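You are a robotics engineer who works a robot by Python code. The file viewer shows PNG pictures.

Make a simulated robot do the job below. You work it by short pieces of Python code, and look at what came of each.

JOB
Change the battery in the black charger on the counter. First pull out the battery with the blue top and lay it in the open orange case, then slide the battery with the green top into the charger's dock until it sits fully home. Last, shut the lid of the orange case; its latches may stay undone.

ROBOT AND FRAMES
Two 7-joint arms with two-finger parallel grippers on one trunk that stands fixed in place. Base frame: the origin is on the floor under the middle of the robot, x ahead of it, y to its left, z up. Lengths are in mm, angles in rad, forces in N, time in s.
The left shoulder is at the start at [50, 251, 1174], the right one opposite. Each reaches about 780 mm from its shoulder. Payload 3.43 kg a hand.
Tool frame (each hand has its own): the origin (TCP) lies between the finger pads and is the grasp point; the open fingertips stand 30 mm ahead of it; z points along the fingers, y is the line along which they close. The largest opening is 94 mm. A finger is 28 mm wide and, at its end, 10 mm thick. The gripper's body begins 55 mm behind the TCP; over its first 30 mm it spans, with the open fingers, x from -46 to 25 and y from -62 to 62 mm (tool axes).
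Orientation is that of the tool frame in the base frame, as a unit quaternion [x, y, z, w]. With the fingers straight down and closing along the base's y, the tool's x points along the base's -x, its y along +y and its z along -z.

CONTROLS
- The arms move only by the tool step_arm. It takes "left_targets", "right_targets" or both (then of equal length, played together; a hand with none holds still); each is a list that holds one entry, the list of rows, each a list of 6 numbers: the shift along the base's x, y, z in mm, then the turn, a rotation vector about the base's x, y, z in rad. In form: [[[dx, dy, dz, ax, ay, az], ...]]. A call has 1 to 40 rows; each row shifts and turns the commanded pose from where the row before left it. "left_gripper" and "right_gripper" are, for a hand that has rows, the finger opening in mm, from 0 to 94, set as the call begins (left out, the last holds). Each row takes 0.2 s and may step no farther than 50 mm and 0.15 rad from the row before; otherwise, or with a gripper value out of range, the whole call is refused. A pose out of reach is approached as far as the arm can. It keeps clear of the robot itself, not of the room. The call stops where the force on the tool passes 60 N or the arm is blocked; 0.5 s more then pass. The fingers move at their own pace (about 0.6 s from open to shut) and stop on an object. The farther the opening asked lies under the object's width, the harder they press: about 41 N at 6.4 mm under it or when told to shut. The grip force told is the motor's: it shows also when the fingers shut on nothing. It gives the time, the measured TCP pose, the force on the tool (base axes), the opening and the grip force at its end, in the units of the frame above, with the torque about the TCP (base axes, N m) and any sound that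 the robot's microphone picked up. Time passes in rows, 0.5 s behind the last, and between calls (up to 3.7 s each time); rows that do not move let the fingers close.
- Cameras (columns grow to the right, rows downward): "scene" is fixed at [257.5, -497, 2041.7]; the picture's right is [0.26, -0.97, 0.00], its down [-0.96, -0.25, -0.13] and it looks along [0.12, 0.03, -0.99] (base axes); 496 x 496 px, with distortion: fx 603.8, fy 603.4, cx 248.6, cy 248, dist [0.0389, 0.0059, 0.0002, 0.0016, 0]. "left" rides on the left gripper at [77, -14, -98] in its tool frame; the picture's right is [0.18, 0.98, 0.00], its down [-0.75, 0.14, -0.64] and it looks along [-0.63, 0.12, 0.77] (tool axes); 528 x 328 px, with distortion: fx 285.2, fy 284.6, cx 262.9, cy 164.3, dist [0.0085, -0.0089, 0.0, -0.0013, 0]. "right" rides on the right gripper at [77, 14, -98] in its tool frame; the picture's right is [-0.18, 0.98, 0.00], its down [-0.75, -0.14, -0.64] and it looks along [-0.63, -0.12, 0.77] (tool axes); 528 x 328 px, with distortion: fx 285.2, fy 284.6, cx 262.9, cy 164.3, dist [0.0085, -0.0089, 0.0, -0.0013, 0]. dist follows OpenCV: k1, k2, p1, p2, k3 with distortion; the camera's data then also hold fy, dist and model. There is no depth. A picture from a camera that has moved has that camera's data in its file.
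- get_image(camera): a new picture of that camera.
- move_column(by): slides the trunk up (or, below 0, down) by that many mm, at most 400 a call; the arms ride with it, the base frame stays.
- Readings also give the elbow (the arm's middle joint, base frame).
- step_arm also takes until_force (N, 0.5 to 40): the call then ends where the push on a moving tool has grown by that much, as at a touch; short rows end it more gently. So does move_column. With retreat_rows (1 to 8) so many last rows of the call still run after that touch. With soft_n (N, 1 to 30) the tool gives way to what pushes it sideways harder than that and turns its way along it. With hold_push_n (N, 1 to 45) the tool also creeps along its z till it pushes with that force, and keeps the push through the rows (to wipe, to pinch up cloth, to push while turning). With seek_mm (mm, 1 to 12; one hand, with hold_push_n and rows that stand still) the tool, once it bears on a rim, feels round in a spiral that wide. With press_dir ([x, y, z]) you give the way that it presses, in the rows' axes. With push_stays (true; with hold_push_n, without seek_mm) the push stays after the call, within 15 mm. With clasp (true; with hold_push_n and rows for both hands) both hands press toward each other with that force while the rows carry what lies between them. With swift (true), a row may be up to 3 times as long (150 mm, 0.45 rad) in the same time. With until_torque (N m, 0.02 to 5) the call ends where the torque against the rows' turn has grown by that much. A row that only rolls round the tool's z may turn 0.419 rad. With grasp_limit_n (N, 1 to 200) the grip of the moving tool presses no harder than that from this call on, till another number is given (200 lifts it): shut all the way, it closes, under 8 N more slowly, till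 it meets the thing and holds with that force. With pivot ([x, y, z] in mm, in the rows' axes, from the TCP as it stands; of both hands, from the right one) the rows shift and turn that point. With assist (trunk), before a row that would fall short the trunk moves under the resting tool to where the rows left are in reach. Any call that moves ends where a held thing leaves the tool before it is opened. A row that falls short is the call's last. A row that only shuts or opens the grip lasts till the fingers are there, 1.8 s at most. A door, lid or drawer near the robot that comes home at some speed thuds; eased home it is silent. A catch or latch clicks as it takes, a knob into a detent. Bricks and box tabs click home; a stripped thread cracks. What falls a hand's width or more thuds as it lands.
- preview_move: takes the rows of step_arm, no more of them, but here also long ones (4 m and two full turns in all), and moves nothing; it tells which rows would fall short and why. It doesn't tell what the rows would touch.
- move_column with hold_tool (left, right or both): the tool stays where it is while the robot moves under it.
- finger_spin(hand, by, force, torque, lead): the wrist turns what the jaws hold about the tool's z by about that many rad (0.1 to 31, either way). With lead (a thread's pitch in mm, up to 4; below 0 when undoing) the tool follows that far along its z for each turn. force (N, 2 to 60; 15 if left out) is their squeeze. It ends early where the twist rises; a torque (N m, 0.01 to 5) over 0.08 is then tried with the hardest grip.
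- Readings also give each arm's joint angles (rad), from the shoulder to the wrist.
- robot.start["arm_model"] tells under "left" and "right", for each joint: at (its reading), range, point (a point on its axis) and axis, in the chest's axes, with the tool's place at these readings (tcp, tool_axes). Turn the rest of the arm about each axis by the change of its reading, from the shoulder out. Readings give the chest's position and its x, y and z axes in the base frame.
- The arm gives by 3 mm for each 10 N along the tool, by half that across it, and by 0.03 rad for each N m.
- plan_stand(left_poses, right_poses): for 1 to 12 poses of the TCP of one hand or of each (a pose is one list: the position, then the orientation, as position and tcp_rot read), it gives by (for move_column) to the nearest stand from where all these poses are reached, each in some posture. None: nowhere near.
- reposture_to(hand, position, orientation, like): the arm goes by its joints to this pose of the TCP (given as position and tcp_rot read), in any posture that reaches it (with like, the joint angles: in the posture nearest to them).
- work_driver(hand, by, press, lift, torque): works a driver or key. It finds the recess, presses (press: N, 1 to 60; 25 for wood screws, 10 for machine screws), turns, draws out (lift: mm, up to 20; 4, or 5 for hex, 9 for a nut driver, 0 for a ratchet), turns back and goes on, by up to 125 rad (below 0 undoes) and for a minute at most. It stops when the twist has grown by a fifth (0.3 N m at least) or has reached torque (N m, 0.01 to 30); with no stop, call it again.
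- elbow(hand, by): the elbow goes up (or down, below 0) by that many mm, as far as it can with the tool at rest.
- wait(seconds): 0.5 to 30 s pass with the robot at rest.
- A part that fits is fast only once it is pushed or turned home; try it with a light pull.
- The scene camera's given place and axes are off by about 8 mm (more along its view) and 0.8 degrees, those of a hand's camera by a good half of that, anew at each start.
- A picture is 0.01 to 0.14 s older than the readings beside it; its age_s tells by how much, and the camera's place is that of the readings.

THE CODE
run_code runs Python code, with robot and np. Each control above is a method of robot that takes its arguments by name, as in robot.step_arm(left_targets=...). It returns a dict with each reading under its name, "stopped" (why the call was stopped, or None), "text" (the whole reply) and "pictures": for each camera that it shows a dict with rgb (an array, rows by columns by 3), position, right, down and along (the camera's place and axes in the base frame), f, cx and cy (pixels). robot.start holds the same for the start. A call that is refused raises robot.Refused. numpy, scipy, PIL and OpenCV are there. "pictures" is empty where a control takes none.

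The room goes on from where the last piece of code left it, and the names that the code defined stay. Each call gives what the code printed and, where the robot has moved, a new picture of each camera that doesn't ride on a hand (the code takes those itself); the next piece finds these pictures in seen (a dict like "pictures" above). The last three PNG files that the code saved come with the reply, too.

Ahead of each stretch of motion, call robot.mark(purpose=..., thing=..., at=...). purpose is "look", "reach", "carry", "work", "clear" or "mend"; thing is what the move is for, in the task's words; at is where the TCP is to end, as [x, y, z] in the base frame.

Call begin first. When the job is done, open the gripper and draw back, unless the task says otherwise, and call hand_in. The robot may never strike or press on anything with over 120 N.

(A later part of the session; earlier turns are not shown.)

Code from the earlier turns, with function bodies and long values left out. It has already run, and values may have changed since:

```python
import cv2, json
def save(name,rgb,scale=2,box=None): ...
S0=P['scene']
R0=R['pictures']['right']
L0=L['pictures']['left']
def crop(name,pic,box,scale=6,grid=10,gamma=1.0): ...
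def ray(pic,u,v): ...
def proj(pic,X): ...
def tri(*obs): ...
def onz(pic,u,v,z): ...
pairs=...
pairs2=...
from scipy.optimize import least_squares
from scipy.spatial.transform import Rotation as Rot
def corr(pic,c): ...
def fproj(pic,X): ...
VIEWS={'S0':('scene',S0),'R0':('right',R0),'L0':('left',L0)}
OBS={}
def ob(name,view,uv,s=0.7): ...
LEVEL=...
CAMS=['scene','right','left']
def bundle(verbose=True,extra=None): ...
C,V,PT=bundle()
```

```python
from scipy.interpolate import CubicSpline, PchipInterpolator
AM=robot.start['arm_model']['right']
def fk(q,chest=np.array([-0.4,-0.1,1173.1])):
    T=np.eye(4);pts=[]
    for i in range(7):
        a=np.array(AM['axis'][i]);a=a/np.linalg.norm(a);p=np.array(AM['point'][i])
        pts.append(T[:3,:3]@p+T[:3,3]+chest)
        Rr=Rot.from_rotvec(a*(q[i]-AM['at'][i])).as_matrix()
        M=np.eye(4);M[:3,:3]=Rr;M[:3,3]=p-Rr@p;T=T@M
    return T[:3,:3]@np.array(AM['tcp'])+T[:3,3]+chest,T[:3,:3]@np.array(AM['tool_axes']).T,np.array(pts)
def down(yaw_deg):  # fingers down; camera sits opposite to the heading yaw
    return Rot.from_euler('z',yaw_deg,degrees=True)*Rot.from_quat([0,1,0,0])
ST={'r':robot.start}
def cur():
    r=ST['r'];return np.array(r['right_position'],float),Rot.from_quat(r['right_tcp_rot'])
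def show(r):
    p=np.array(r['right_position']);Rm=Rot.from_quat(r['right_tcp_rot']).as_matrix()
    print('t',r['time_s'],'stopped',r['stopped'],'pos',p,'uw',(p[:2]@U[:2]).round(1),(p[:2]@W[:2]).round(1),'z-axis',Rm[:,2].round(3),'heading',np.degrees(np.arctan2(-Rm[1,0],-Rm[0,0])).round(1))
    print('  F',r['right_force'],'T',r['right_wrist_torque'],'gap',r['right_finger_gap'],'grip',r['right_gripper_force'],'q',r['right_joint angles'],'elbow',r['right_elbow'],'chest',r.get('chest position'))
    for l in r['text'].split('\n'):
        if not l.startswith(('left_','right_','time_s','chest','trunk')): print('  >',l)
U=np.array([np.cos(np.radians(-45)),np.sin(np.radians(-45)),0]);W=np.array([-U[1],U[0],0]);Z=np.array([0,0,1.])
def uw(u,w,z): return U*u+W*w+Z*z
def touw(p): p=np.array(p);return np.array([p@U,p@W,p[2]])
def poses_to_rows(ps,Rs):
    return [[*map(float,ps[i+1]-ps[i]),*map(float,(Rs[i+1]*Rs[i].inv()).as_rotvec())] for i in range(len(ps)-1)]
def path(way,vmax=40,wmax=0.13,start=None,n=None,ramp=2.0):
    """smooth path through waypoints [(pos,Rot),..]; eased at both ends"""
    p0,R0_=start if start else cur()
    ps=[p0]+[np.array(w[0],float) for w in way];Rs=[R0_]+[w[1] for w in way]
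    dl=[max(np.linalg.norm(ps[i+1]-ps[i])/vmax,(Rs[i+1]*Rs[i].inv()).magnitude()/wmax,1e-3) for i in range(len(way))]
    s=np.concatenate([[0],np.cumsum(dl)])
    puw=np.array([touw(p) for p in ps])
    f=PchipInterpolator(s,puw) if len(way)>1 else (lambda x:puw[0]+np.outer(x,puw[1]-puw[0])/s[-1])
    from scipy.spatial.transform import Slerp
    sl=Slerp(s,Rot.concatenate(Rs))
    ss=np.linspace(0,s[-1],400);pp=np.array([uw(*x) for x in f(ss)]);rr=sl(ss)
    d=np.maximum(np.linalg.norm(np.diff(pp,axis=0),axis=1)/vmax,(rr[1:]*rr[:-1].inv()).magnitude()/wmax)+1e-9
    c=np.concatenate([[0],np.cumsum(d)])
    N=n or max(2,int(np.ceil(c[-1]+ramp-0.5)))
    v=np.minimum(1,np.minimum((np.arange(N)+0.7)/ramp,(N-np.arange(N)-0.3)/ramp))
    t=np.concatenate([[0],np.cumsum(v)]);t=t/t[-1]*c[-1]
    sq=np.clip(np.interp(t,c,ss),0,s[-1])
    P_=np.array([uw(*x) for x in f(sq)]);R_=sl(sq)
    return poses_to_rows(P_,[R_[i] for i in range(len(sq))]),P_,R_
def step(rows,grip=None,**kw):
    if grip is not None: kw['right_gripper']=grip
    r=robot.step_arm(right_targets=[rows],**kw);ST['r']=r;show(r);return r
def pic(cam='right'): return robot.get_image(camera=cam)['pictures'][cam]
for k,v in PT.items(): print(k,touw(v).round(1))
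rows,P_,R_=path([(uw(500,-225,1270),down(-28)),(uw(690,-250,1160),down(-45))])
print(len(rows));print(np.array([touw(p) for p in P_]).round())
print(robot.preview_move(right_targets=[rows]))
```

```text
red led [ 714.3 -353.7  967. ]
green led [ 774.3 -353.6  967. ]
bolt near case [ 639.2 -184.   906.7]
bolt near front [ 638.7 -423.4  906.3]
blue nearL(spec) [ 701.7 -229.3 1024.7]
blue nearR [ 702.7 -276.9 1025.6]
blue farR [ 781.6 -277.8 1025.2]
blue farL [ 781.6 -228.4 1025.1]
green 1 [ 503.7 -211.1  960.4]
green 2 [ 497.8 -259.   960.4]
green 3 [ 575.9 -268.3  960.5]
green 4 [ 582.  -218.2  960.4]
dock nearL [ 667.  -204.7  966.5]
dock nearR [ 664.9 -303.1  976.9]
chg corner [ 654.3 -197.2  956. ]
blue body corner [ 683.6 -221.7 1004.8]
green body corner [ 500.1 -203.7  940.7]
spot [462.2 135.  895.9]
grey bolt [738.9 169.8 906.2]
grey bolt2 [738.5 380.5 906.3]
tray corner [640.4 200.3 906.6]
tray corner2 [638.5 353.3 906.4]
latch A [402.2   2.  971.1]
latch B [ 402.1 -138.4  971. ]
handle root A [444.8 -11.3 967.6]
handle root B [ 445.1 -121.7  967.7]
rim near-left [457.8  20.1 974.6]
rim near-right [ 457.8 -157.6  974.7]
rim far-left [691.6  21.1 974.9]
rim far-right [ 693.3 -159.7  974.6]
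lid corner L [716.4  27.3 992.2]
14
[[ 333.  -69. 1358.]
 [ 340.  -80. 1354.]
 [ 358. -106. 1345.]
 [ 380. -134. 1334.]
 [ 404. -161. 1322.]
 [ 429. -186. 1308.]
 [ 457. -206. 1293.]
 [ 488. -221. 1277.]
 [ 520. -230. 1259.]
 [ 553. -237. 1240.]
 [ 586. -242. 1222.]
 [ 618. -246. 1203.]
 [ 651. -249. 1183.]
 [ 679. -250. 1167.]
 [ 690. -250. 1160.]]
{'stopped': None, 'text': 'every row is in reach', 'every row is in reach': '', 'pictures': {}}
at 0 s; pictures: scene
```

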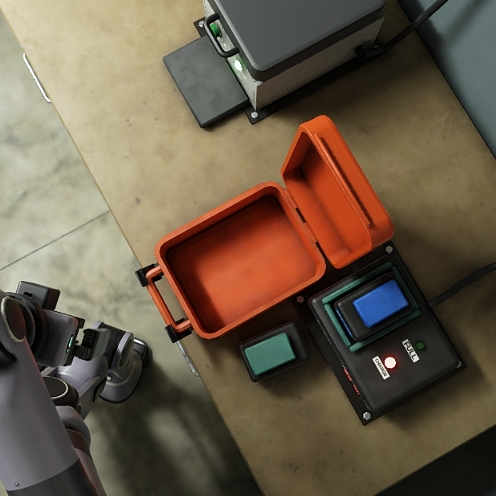

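```python
def onplane(pic,u,v,n,d0):
    o,d=ray(pic,u,v);return o+d*(d0-o@n)/(d@n)
Sc=V['S0']
for nm,px,w in [('rimL top',(299,126),24),('outerL top',(327,114.5),22),('rimL bottom',(281,171),24),('ridge L',(315,135),5),('ridge R',(369.5,226),-145)]:
    print(nm,touw(onplane(Sc,*px,W,w)).round())
for z in (1180,1200,1220):
    print(z,[touw(onz(Sc,*px,z)).round().tolist() for px in [(299,126),(327,114.5),(315,135),(369.5,226),(371.5,246),(393.5,232)]])
for nm,px in [('outer left mid',(210,211)),('outer right mid',(270,307)),('outer front',(168,288)),('inner front',(172,285)),('inner back',(297,225)),('inner left',(212,216)),('inner right',(268,302))]:
    print(nm,touw(onz(Sc,*px,975)).round())
crop('a.png',S0,(0,260,170,496),5,gamma=0.7)
```

```text
rimL top [ 724.   24. 1242.]
outerL top [ 768.   22. 1231.]
rimL bottom [ 709.   24. 1022.]
ridge L [ 739.    5. 1231.]
ridge R [ 712. -145. 1340.]
1180 [[739.0, 39.0, 1180.0], [783.0, 34.0, 1180.0], [752.0, 16.0, 1180.0], [753.0, -139.0, 1180.0], [740.0, -165.0, 1180.0], [778.0, -163.0, 1180.0]]
1200 [[734.0, 34.0, 1200.0], [777.0, 29.0, 1200.0], [747.0, 12.0, 1200.0], [748.0, -140.0, 1200.0], [736.0, -165.0, 1200.0], [772.0, -163.0, 1200.0]]
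1220 [[729.0, 30.0, 1220.0], [771.0, 25.0, 1220.0], [742.0, 7.0, 1220.0], [743.0, -140.0, 1220.0], [731.0, -166.0, 1220.0], [767.0, -164.0, 1220.0]]
outer left mid [571.  32. 975.]
outer right mid [ 580. -169.  975.]
outer front [440. -52. 975.]
inner front [448. -51. 975.]
inner back [694. -66. 975.]
inner left [570.  22. 975.]
inner right [ 581. -160.  975.]
at 0 s; pictures: a.png
```

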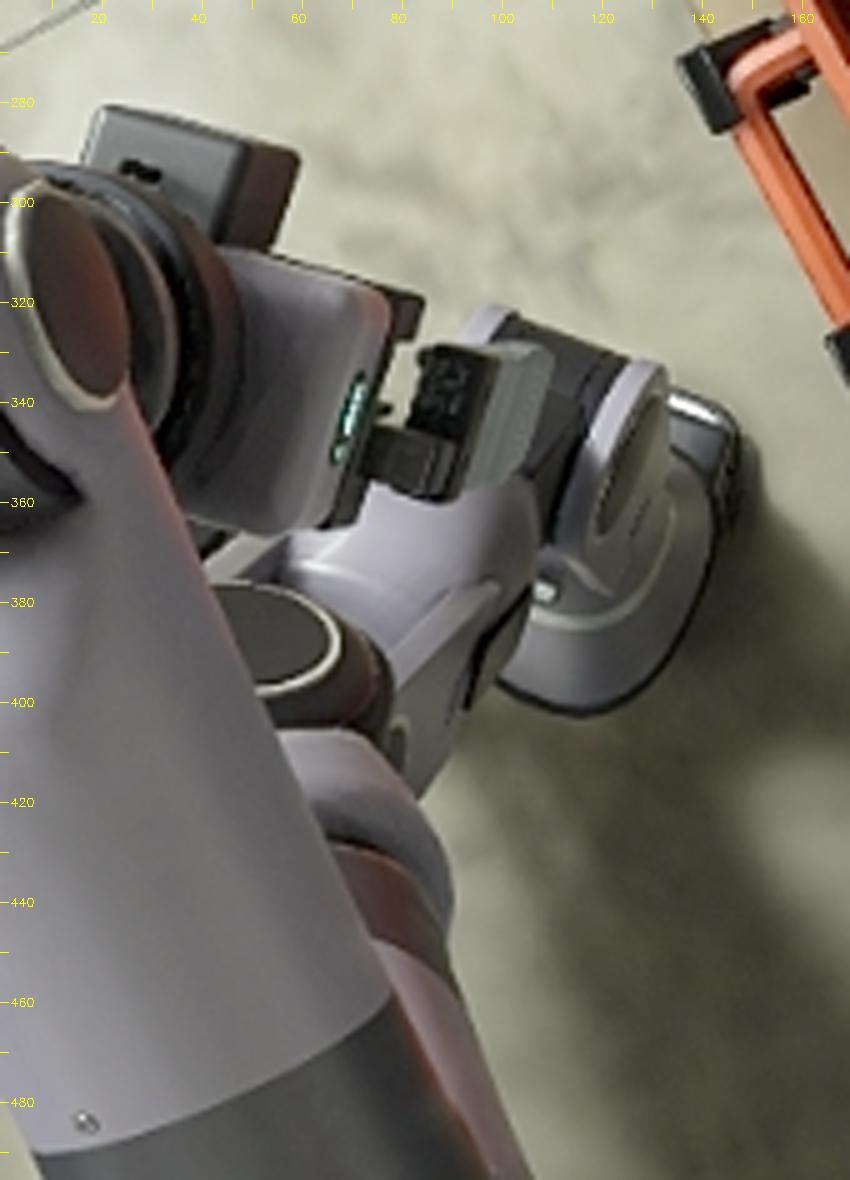

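```python
robot.mark(purpose='reach',thing='battery with the blue top',at=uw(735,-253,1015).round().tolist())
rows,P_,R_=path([(uw(500,-225,1270),down(-28)),(uw(680,-253,1150),down(-45))])
r=step(rows)
R1=pic();S1=pic('scene')
crop('a.png',R1,(0,0,528,328),2.4,grid=20,gamma=0.75)
crop('b.png',S1,(0,0,496,496),2.4,grid=20,gamma=0.8)
```

```text
t 3.3 stopped None pos [ 301.9 -662.  1149.2] uw 681.6 -254.6 z-axis [-0.001  0.007 -1.   ] heading -44.9
  F [0.2, 0.3, 0.1] T [0.0, 0.02, 0.01] gap 94.1 grip 0.0 q [0.12, 2.025, -0.22, 1.168, -1.119, 1.676, -2.815] elbow [56.5, -520.6, 1301.6] chest [-0.6, -0.9, 1172.2]
  > right joints allow a turn about the tool's z of: [6.283, -0.175]
at 3 s; pictures: scene, a.png, b.png
```

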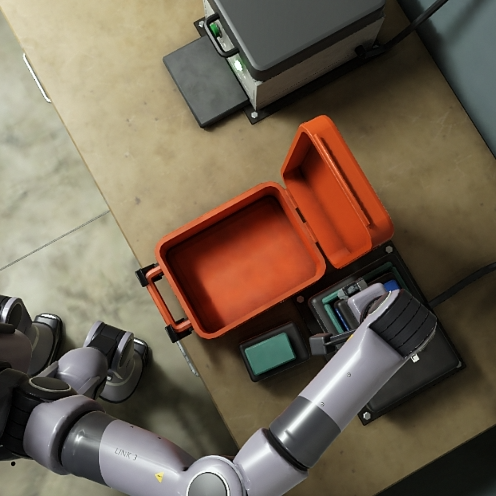

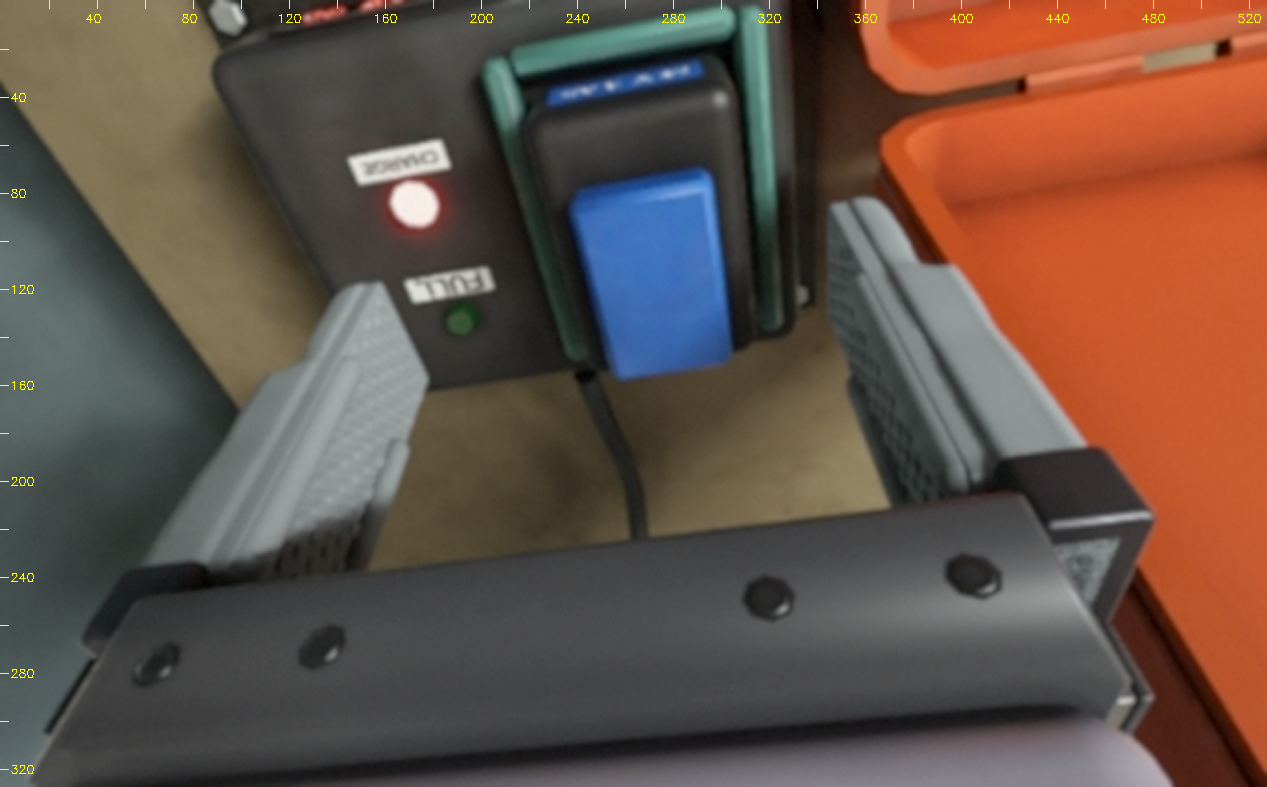

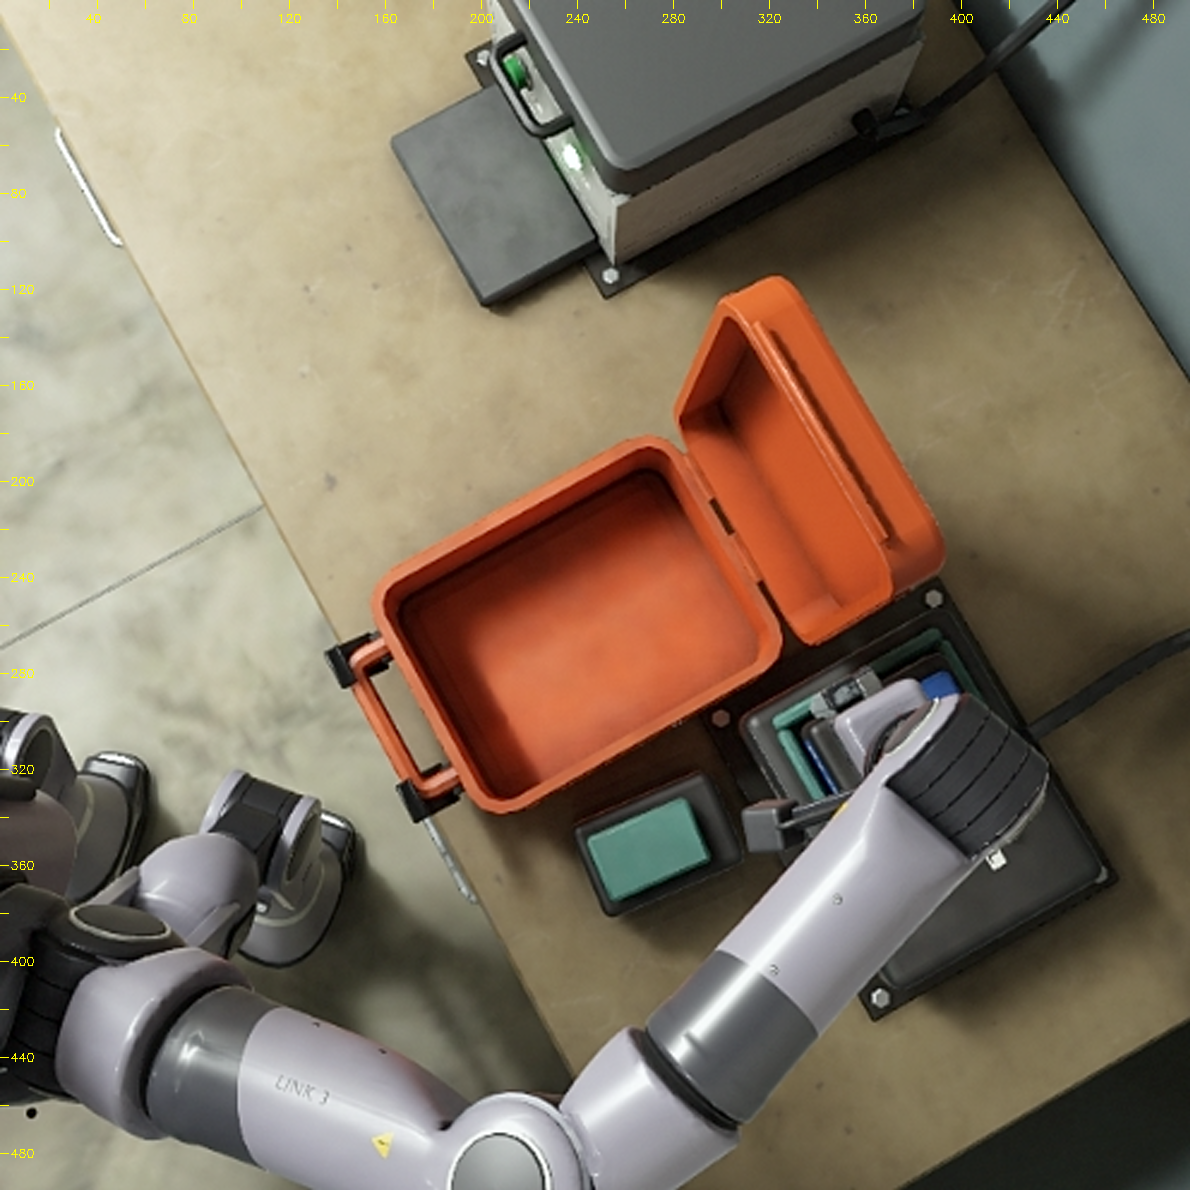

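```python
crop('a.png',R1,(180,0,350,170),7,grid=10,gamma=0.65)
crop('b.png',R1,(70,0,240,170),7,grid=10,gamma=0.65)
crop('c.png',R1,(340,0,528,130),6,grid=10,gamma=0.8)
```

```text
at 3 s; pictures: a.png, b.png, c.png
```

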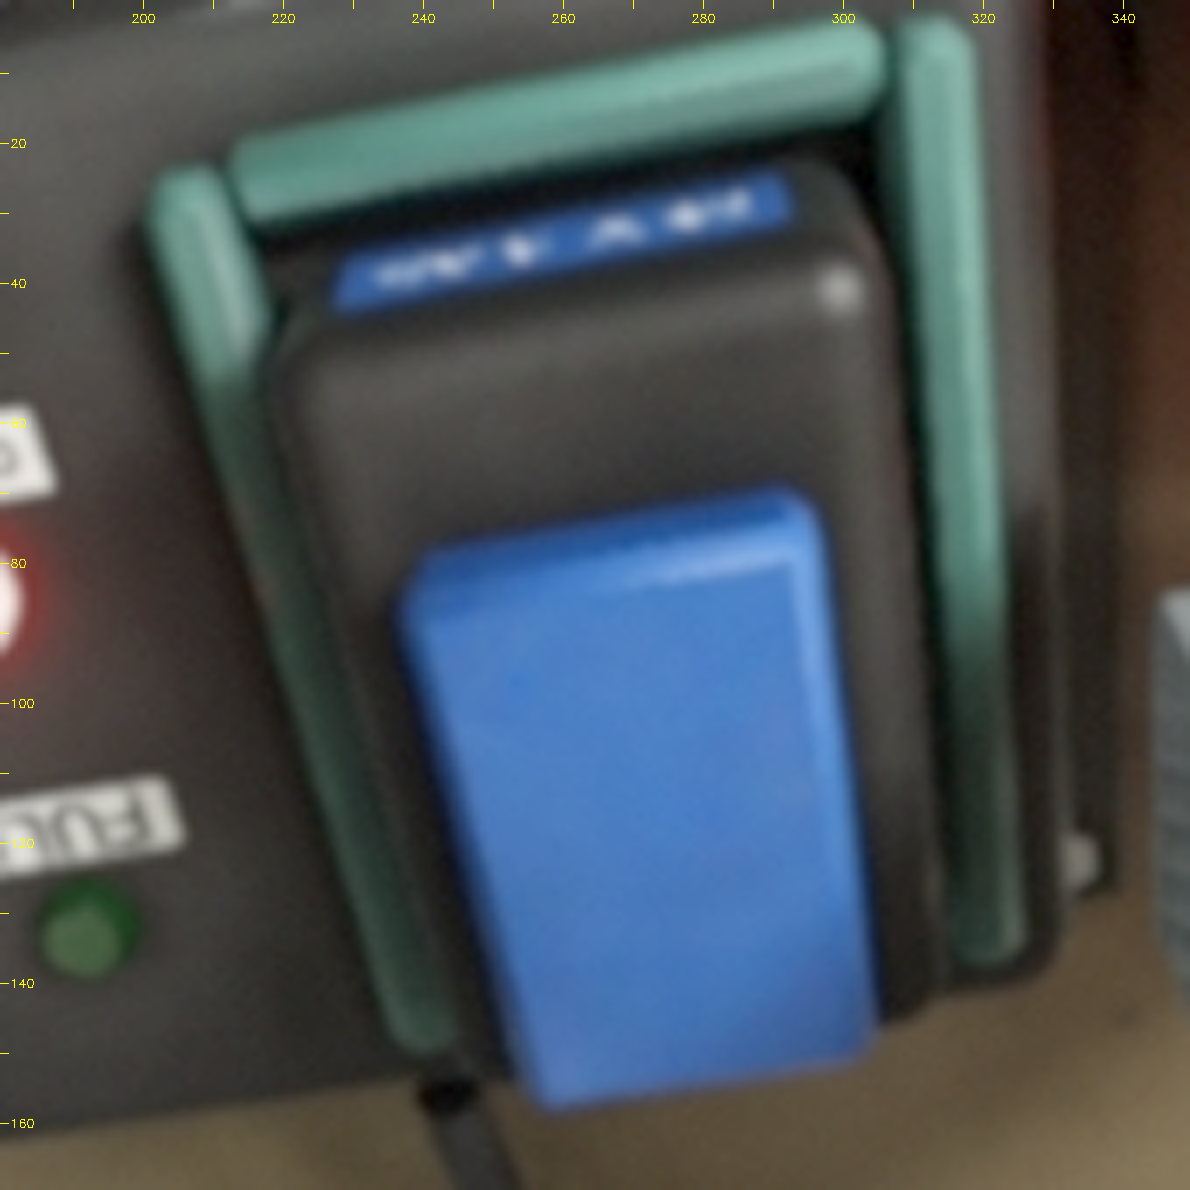

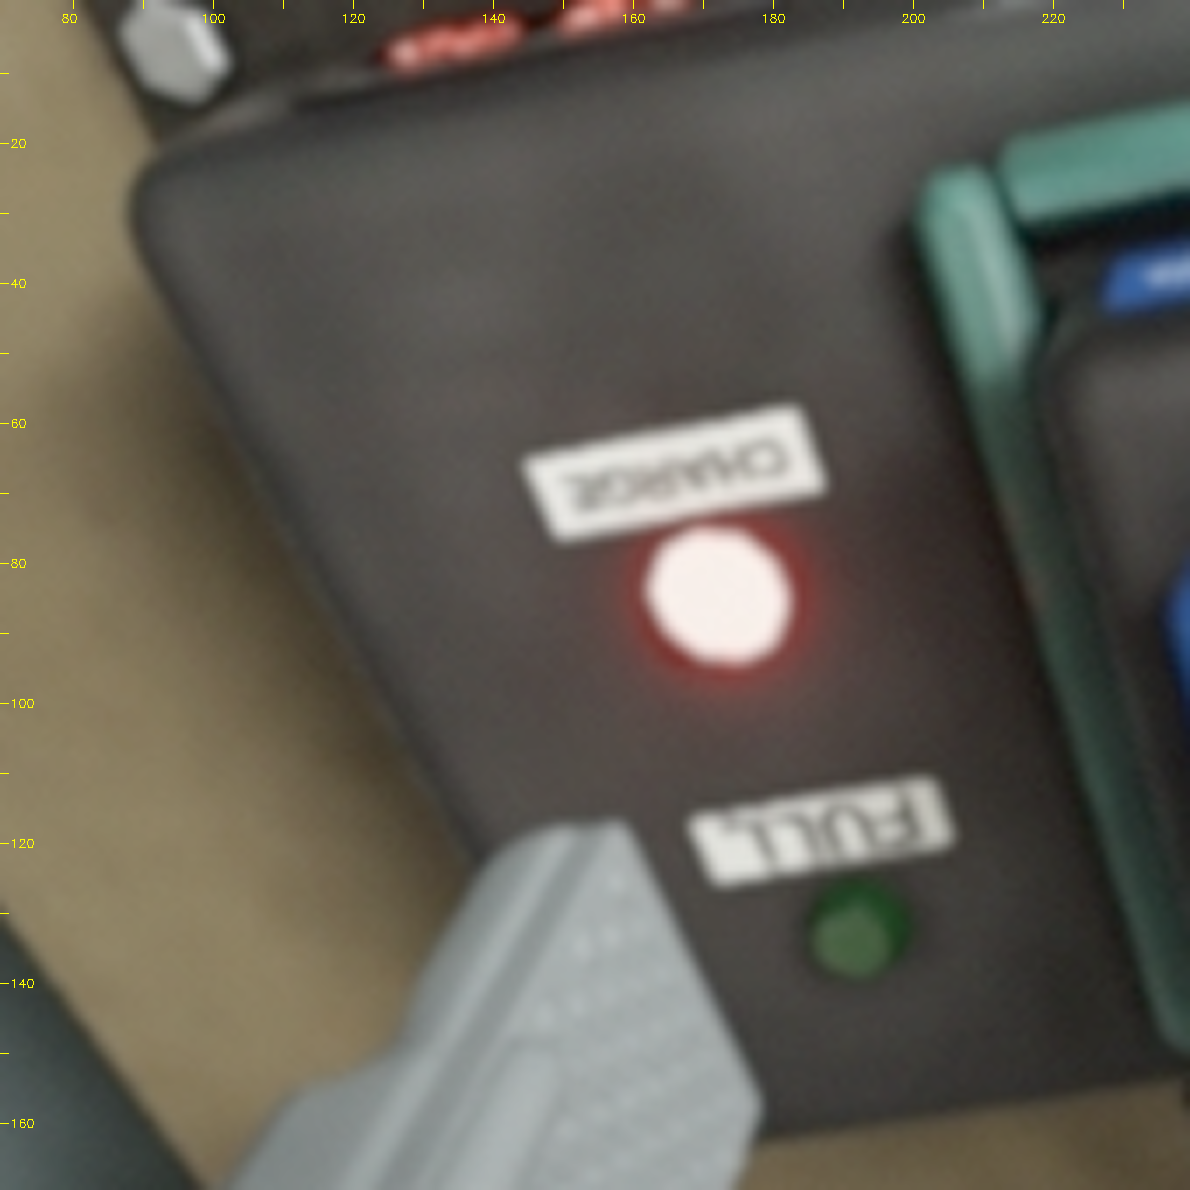

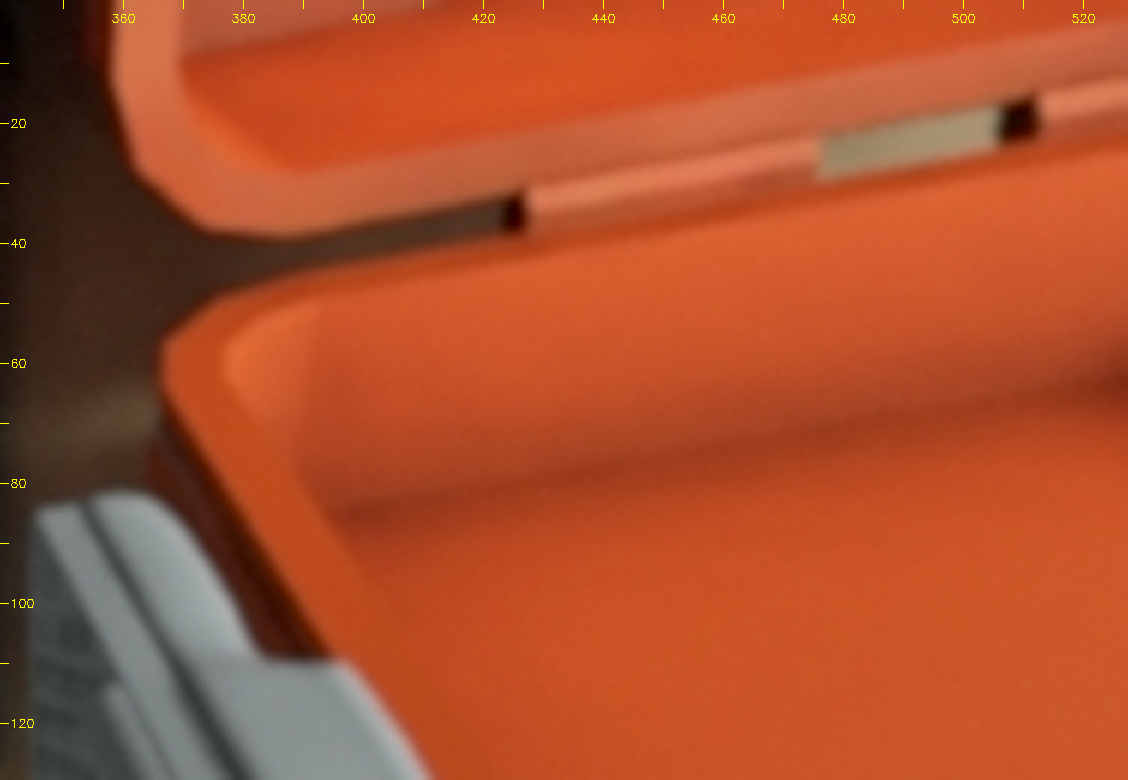

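```python
VIEWS['R1']=('right',R1)
ob('red led','R1',(172.2,84.5),.5);ob('green led','R1',(192.2,132.3),.7);ob('bolt near front','R1',(94.5,7),.7)
OBS['bolt near front'].pop('R0');ob('bolt near front','S0',(366.3,415.2),.5)
ob('bolt far','S0',(388.3,248.7),.5);ob('bolt far','R1',(333,122.7),1)
for n,s,r1,r0 in [('CnL',(371.3,357.8),(183.7,57.2),(32.5,84.5)),('CfL',(376.8,355.2),(187.8,69.8),(31,90.5)),('CfR',(389.7,376),(149.3,77.3),(4,78)),('CnR',(383.8,379.3),(143.8,64.8),(6,71.7)),
  ('FnL',(401,341),(203,110.3),None),('FfL',(406.8,338.2),(206.3,120),None),('FfR',(419,359.3),(171.5,126.3),None),('FnR',(413.3,362.5),(167.5,116),None),
  ('h1',(316,241.5),(427,35),None),('h2',(304.5,222),(475.5,26),None),('h3',(295.5,207.5),(512.5,18),None)]:
    ob(n,'S0',s,.5 if n[0]!='h' else .8);ob(n,'R1',r1,.5 if n[0]!='h' else 1.2)
    if r0: ob(n,'R0',r0,.8)
for n,p in [('blue nearL(spec)',(294,78.5)),('blue nearR',(239,87.5)),('blue farR',(256.5,157.5)),('blue farL',(304,150)),('blue body corner',(299.5,41)),('dock nearL',(314,5)),('dock nearR',(206,27))]: ob(n,'R1',p,2)
LEVEL[0][0].append('bolt far');LEVEL+= [(['CnL','CfL','CfR','CnR','FnL','FfL','FfR','FnR'],.3),(['h1','h2','h3'],.5),(['dock nearL','dock nearR'],.5)]
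# camera in the tool frame
def toolcam(pic,r):
    Rm=Rot.from_quat(r['right_tcp_rot']).as_matrix();q=dict(pic)
    q['position']=Rm.T@(pic['position']-np.array(r['right_position']))
    for k in ('right','down','along'): q[k]=Rm.T@pic[k]
    return q
TC=toolcam(R1,ST['r']);print({k:TC[k].round(3) for k in ('position','right','down','along')})
tips=[((345.3,85),47),((344.7,133),47),((158.5,117.2),-47),((178.5,157.5),-47)]
def tippts(c):
    q=corr(TC,c);return np.array([onplane(q,*px,np.array([0,1.,0]),y) for px,y in tips])
print(tippts(np.zeros(6)).round(1))
C,V,PT=bundle()
print(tippts(C['right']).round(1))
for k,v in PT.items(): print(k,touw(v).round(1))
```

```text
{'position': array([ 75.235,  14.493, -97.194]), 'right': array([-0.183,  0.983, -0.001]), 'down': array([-0.754, -0.141, -0.642]), 'along': array([-0.631, -0.117,  0.767])}
[[  0.4  47.   52. ]
 [-33.2  47.   53.9]
 [ 15.6 -47.   21.3]
 [ -9.8 -47.   21.7]]
cost 21.994736173901735
scene [1.  1.9 3.5] [-0.59 -0.11 -0.8 ]
right [ 1.  -0.2 -3.8] [-0.29 -0.04  0.31]
left [-0.   0.3  1.9] [ 0.01  0.01 -0.03]
red led [ 253.3 -752.6  968.9] [2.3 2.6 4.9] {'S0': [-0.2, 0.1], 'R0': [-0.2, -0.1], 'R1': [0.1, 0.1]}
green led [ 295.8 -795.   969. ] [2.5 2.9 4.9] {'S0': [0.0, -0.0], 'R0': [-0.1, -0.2], 'R1': [0.2, 0.0]}
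bolt near case [ 320.1 -579.8  910.6] [2.7 2.4 5. ] {'S0': [0.3, 0.4], 'R0': [0.5, 0.1]}
bolt near front [ 150.4 -749.4  910.4] [2.3 2.4 5. ] {'S0': [0.2, -0.2], 'R1': [-0.1, -0.2]}
blue nearL(spec) [ 333.5 -658.5 1025.8] [2.9 2.7 5. ] {'S0': [0.7, -0.3], 'R0': [-1.4, 1.0], 'R1': [0.7, -2.4]}
blue nearR [ 300.4 -691.4 1026.7] [2.7 2.9 5. ] {'S0': [1.2, -0.6], 'R0': [0.4, -0.7], 'R1': [-0.3, -0.8]}
blue farR [ 354.5 -746.8 1026.3] [3.  3.2 5. ] {'S0': [0.1, 0.5], 'R0': [0.6, -0.1], 'R1': [-0.0, 0.5]}
blue farL [ 388.9 -712.4 1026.1] [3.2 3.1 4.9] {'S0': [-0.2, -0.0], 'R0': [-0.6, -0.6], 'R1': [1.0, 0.5]}
green 1 [ 205.9 -503.7  962.3] [2.7 2.5 5.6] {'S0': [-0.1, 0.2], 'R0': [-0.0, 0.2]}
green 2 [ 168.  -533.3  962.3] [2.5 2.5 5.6] {'S0': [-0.1, -0.5], 'R0': [-0.3, -0.2]}
green 3 [ 216.4 -595.   962.4] [2.7 2.7 5.5] {'S0': [0.2, 0.6], 'R0': [0.4, 0.3]}
green 4 [ 256.  -564.   962.4] [2.9 2.7 5.6] {'S0': [0.0, -0.3], 'R0': [-0.1, -0.2]}
dock nearL [ 325.1 -613.5  973.3] [2.9 2.5 5.8] {'S0': [-0.1, 0.3], 'R0': [-0.4, 1.3], 'R1': [-0.0, -0.6]}
dock nearR [ 255.7 -683.2  973.4] [2.6 2.8 5.8] {'S0': [0.2, -0.2], 'R0': [2.0, -0.3], 'R1': [-1.9, 0.7]}
chg corner [ 321.8 -600.1  958.2] [3.3 3.3 7.4] {'S0': [0.1, 0.3], 'R0': [0.3, 0.2]}
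blue body corner [ 325.  -638.3 1006.4] [2.9 2.7 6.1] {'S0': [0.1, 0.4], 'R0': [0.2, 0.0], 'R1': [0.3, 0.1]}
green body corner [ 208.5 -495.9  942.9] [2.8 2.8 8.1] {'S0': [-0.0, -0.0], 'R0': [-0.0, -0.0]}
spot [ 420.2 -230.9  900.2] [3.5 2.5 5.4] {'S0': [-0.1, -0.0], 'R0': [-0.2, 0.0], 'L0': [0.1, -0.0]}
grey bolt [ 639.3 -401.2  910.2] [4.3 3.  5. ] {'S0': [-0.1, 0.2], 'R0': [-0.2, 0.2], 'L0': [0.0, 0.3]}
grey bolt2 [ 787.3 -252.7  910.4] [5.4 3.3 5. ] {'S0': [-0.0, -0.1], 'R0': [0.2, 0.2], 'L0': [-0.1, -0.4]}
tray corner [ 591.5 -310.4  910.7] [5.1 3.5 6.8] {'S0': [0.5, 0.2], 'R0': [0.8, -0.0]}
tray corner2 [ 697.9 -201.5  910.5] [5.9 3.5 6.7] {'S0': [-0.1, 0.4], 'R0': [-0.3, -0.2], 'L0': [0.1, 0.7]}
latch A [ 284.7 -282.   973.8] [3.4 2.6 7.1] {'S0': [0.0, -0.3], 'R0': [-0.1, -0.2]}
latch B [ 185.6 -380.7  973.7] [2.7 2.4 7.1] {'S0': [-0.3, -0.4], 'R0': [-0.4, -0.1]}
handle root A [ 305.3 -321.4  970.2] [3.6 2.9 7.1] {'S0': [-0.9, -0.8], 'R0': [-1.3, -0.3]}
handle root B [ 227.6 -399.3  970.4] [3.  2.4 7.1] {'S0': [-0.1, -0.9], 'R0': [-0.4, -0.6]}
rim near-left [ 336.5 -308.5  977.1] [3.5 2.7 5.7] {'S0': [0.0, 0.4], 'R0': [0.2, 0.4]}
rim near-right [ 211.3 -433.5  977.2] [2.8 2.4 5.7] {'S0': [-0.2, -0.5], 'R0': [-0.4, -0.2]}
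rim far-left [ 501.9 -472.6  977.5] [4.2 3.2 5.7] {'S0': [0.7, 0.1], 'R0': [1.0, -0.5]}
rim far-right [ 375.5 -601.2  977.1] [3.7 3.1 5.7] {'S0': [0.2, 1.6], 'R0': [0.9, 1.4]}
lid corner L [ 523.6 -485.8  994.9] [4.8 3.3 7.8] {'S0': [0.6, 0.8], 'R0': [1.2, 0.5]}
bolt far [ 456.2 -714.   910.6] [3.3 3.  5. ] {'S0': [-0.1, -0.3], 'R1': [-1.1, -0.0]}
CnL [ 251.4 -721.   966.4] [2.3 2.3 4.7] {'S0': [-0.3, 0.2], 'R1': [0.2, 0.1], 'R0': [-0.5, 0.1]}
CfL [ 259.8 -730.1  966.5] [2.3 2.4 4.7] {'S0': [0.5, -0.4], 'R1': [0.0, -0.2], 'R0': [-0.2, -0.8]}
CfR [ 230.6 -759.8  966.5] [2.3 2.5 4.7] {'S0': [0.2, -0.0], 'R1': [-0.1, -0.0], 'R0': [0.8, -0.3]}
CnR [ 221.7 -750.4  966.4] [2.3 2.4 4.7] {'S0': [-0.4, 0.2], 'R1': [0.1, 0.1], 'R0': [-0.4, 0.3]}
FnL [ 293.5 -763.6  966.4] [2.5 2.7 4.7] {'S0': [-0.3, 0.2], 'R1': [0.1, 0.2]}
FfL [ 301.9 -772.5  966.5] [2.5 2.7 4.7] {'S0': [0.0, -0.2], 'R1': [-0.1, -0.1]}
FfR [ 272.4 -802.1  966.5] [2.4 2.8 4.7] {'S0': [0.5, -0.1], 'R1': [0.0, -0.4]}
FnR [ 263.6 -792.7  966.4] [2.4 2.8 4.7] {'S0': [-0.4, 0.1], 'R1': [-0.0, 0.3]}
h1 [ 420.9 -575.   984.2] [3.1 2.4 4.5] {'S0': [-0.1, 0.0], 'R1': [-0.0, 0.1]}
h2 [ 449.3 -546.6  984.2] [3.3 2.4 4.5] {'S0': [-0.1, -0.1], 'R1': [-0.1, 0.0]}
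h3 [ 469.9 -524.7  984.2] [3.4 2.5 4.5] {'S0': [-0.0, 0.1], 'R1': [0.1, 0.1]}
[[  5.1  47.   42.4]
 [-27.6  47.   44.6]
 [ 16.2 -47.   21.1]
 [ -9.6 -47.   21.2]]
red led [ 711.3 -353.   968.9]
green led [ 771.3 -353.   969. ]
bolt near case [ 636.3 -183.6  910.6]
bolt near front [ 636.2 -423.5  910.4]
blue nearL(spec) [ 701.4 -229.9 1025.8]
blue nearR [ 701.3 -276.5 1026.7]
blue farR [ 778.7 -277.4 1026.3]
blue farL [ 778.7 -228.7 1026.1]
green 1 [ 501.7 -210.6  962.3]
green 2 [ 495.9 -258.4  962.3]
green 3 [ 573.7 -267.7  962.4]
green 4 [ 579.9 -217.8  962.4]
dock nearL [ 663.7 -203.9  973.3]
dock nearR [ 663.9 -302.3  973.4]
chg corner [ 651.8 -196.8  958.2]
blue body corner [ 681.1 -221.5 1006.4]
green body corner [ 498.1 -203.2  942.9]
spot [460.4 133.9 900.2]
grey bolt [735.8 168.4 910.2]
grey bolt2 [735.4 378.  910.4]
tray corner [637.7 198.7 910.7]
tray corner2 [636.  351.  910.5]
latch A [400.7   1.8 973.8]
latch B [ 400.4 -138.   973.7]
handle root A [443.1 -11.4 970.2]
handle root B [ 443.3 -121.4  970.4]
rim near-left [456.1  19.8 977.1]
rim near-right [ 456.  -157.2  977.2]
rim far-left [689.1  20.7 977.5]
rim far-right [ 690.6 -159.5  977.1]
lid corner L [713.7  26.7 994.9]
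bolt far [ 827.5 -182.2  910.6]
CnL [ 687.6 -332.   966.4]
CfL [ 700.  -332.6  966.5]
CfR [ 700.3 -374.2  966.5]
CnR [ 687.4 -373.8  966.4]
FnL [ 747.5 -332.4  966.4]
FfL [ 759.7 -332.8  966.5]
FfR [ 759.8 -374.6  966.5]
FnR [ 746.9 -374.1  966.4]
h1 [ 704.3 -109.   984.2]
h2 [704.2 -68.8 984.2]
h3 [703.3 -38.8 984.2]
at 3 s; pictures: none, as the robot has not moved
```

```python
TC0=dict(TC);TC0['position']=np.array([77.,14,-98])
print(TC['position'])
def extra(C,X):
    q=corr(TC,C['right'])
    pts=np.array([[14,47,30],[-14,47,30],[14,-47,30],[-14,-47,30]],float)
    uv=np.array([t[0] for t in tips])
    # free: tip half width, tip depth
    best=least_squares(lambda a:np.concatenate([(fproj(q,pts*[a[0]/14,a[2]/47,a[1]/30])-uv).ravel()/0.8,[(a[0]-14)/2,(a[1]-30)/1.5,(a[2]-47)/0.5]]),[14,30,47],method='lm',xtol=1e-12,ftol=1e-12)
    extra.a=best.x;extra.r=best.fun
    return best.fun
_cache={}
def extra_c(C,X):
    k=C['right'].tobytes()
    if k not in _cache: _cache[k]=extra(C,X)
    return _cache[k]
C,V,PT=bundle(verbose=False,extra=extra_c)
for c in CAMS: print(c,C[c][:3].round(1),np.degrees(C[c][3:]).round(2))
extra(C,PT);print(extra.a,extra.r.round(1))
for k,v in PT.items(): print(k,touw(v).round(1))
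```

```text
[ 75.23512018  14.49336049 -97.19366848]
scene [0.1 1.3 4.5] [-0.54 -0.2  -0.99]
right [ 4.1 -3.  -3.1] [-0.41  0.03  0.11]
left [1.6 0.3 2.3] [ 0.01  0.21 -0.05]
[13.72904205 29.52168528 46.93613192] [-0.3  0.1  0.5 -0.6  0.  -0.2  0.1  0.5 -0.1 -0.3 -0.1]
red led [ 710.9 -350.   967.1]
green led [ 771.  -349.7  967.2]
bolt near case [ 635.3 -180.6  908.9]
bolt near front [ 636.1 -420.7  908.8]
blue nearL(spec) [ 700.6 -226.8 1023.9]
blue nearR [ 700.7 -273.4 1024.8]
blue farR [ 778.2 -274.1 1024.4]
blue farL [ 778.  -225.4 1024.2]
green 1 [ 500.7 -208.2  959.7]
green 2 [ 495.  -256.   959.7]
green 3 [ 573.1 -265.2  959.8]
green 4 [ 579.1 -215.1  959.8]
dock nearL [ 662.9 -200.9  971.1]
dock nearR [ 663.4 -299.5  971.2]
chg corner [ 651.  -193.8  956. ]
blue body corner [ 680.3 -218.5 1004.4]
green body corner [ 497.1 -200.8  940.3]
spot [458.1 136.6 898.2]
grey bolt [733.6 172.1 908.5]
grey bolt2 [732.7 382.  908.8]
tray corner [635.4 202.1 909.1]
tray corner2 [633.1 354.5 909. ]
latch A [398.8   4.3 970.9]
latch B [ 399.  -135.8  970.7]
handle root A [441.3  -8.8 967.4]
handle root B [ 441.9 -119.1  967.5]
rim near-left [454.1  22.4 974.7]
rim near-right [ 454.6 -154.8  974.8]
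rim far-left [687.7  24.1 975.1]
rim far-right [ 689.8 -156.4  974.7]
lid corner L [712.1  30.2 993. ]
bolt far [ 826.6 -178.7  908.9]
CnL [ 687.2 -329.   964.5]
CfL [ 699.6 -329.5  964.6]
CfR [ 700.1 -371.2  964.6]
CnR [ 687.1 -370.8  964.5]
FnL [ 747.2 -329.2  964.5]
FfL [ 759.4 -329.6  964.5]
FfR [ 759.6 -371.4  964.6]
FnR [ 746.7 -370.9  964.5]
h1 [ 703.2 -105.7  981.6]
h2 [703.  -65.5 981.6]
h3 [702.  -35.4 981.5]
at 3 s; pictures: none, as the robot has not moved
```

```python
q=V['R1']
for nm,px,z in [('body left',(305.5,45),1000),('body left far',(314,135),1000),('body right',(218,55),1000),('body right far',(243,140),1000),('label top L',(293.3,31.5),None),('label bot L',(291,24.5),None)]:
    if z: print(nm,touw(onz(q,*px,z)).round(1))
    else: print(nm,touw(onplane(q,*px,U,676)).round(1))
rows,P_,R_=path([(uw(727,-250,1075),down(-44.7)),(uw(731,-250,1013),down(-44.7))],vmax=30)
print(np.array([touw(p) for p in P_]).round())
r=step(rows,grip=88)
R2=pic();ST['r2']=r
crop('a.png',R2,(0,0,528,328),2.4,grid=20,gamma=0.7)
```

```text
body left [ 685.7 -213.7 1000. ]
body left far [ 778.1 -213.1 1000. ]
body right [ 680.2 -288.  1000. ]
body right far [ 770.5 -287.3 1000. ]
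label top L [ 676.  -222.   990.2]
label bot L [ 676.  -222.1  967.9]
[[ 682. -255. 1149.]
 [ 688. -254. 1142.]
 [ 704. -252. 1124.]
 [ 719. -251. 1101.]
 [ 727. -250. 1074.]
 [ 730. -250. 1047.]
 [ 731. -250. 1023.]
 [ 731. -250. 1013.]]
t 5.1 stopped None pos [ 341.6 -692.2 1013.8] uw 731.0 -247.9 z-axis [-0.001 -0.002 -1.   ] heading -44.8
  F [-0.3, 0.0, -0.4] T [-0.01, 0.0, 0.02] gap 88.4 grip 0.1 q [-0.391, 1.88, -0.005, 1.035, -1.11, 1.381, -2.876] elbow [104.8, -533.9, 1244.3] chest [-0.3, -1.0, 1172.2]
  > right joints allow a turn about the tool's z of: [6.283, -0.175]
at 5 s; pictures: scene, a.png
```

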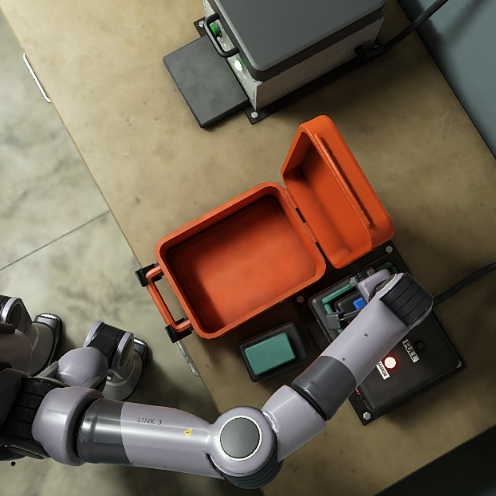

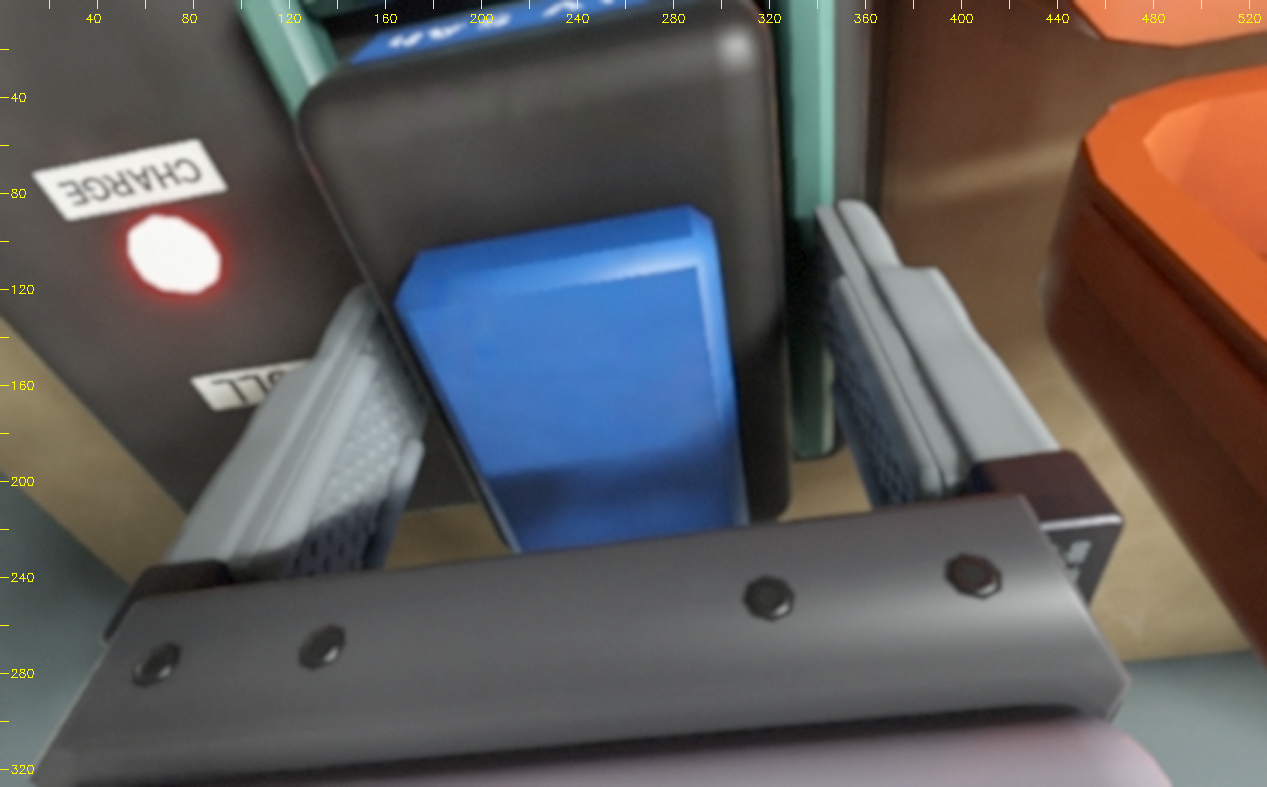

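```python
crop('a.png',R2,(0,40,150,190),7,grid=10,gamma=0.8)
crop('b.png',R2,(110,0,370,235),4.5,grid=10,gamma=0.6)
```

```text
at 5 s; pictures: a.png, b.png
```

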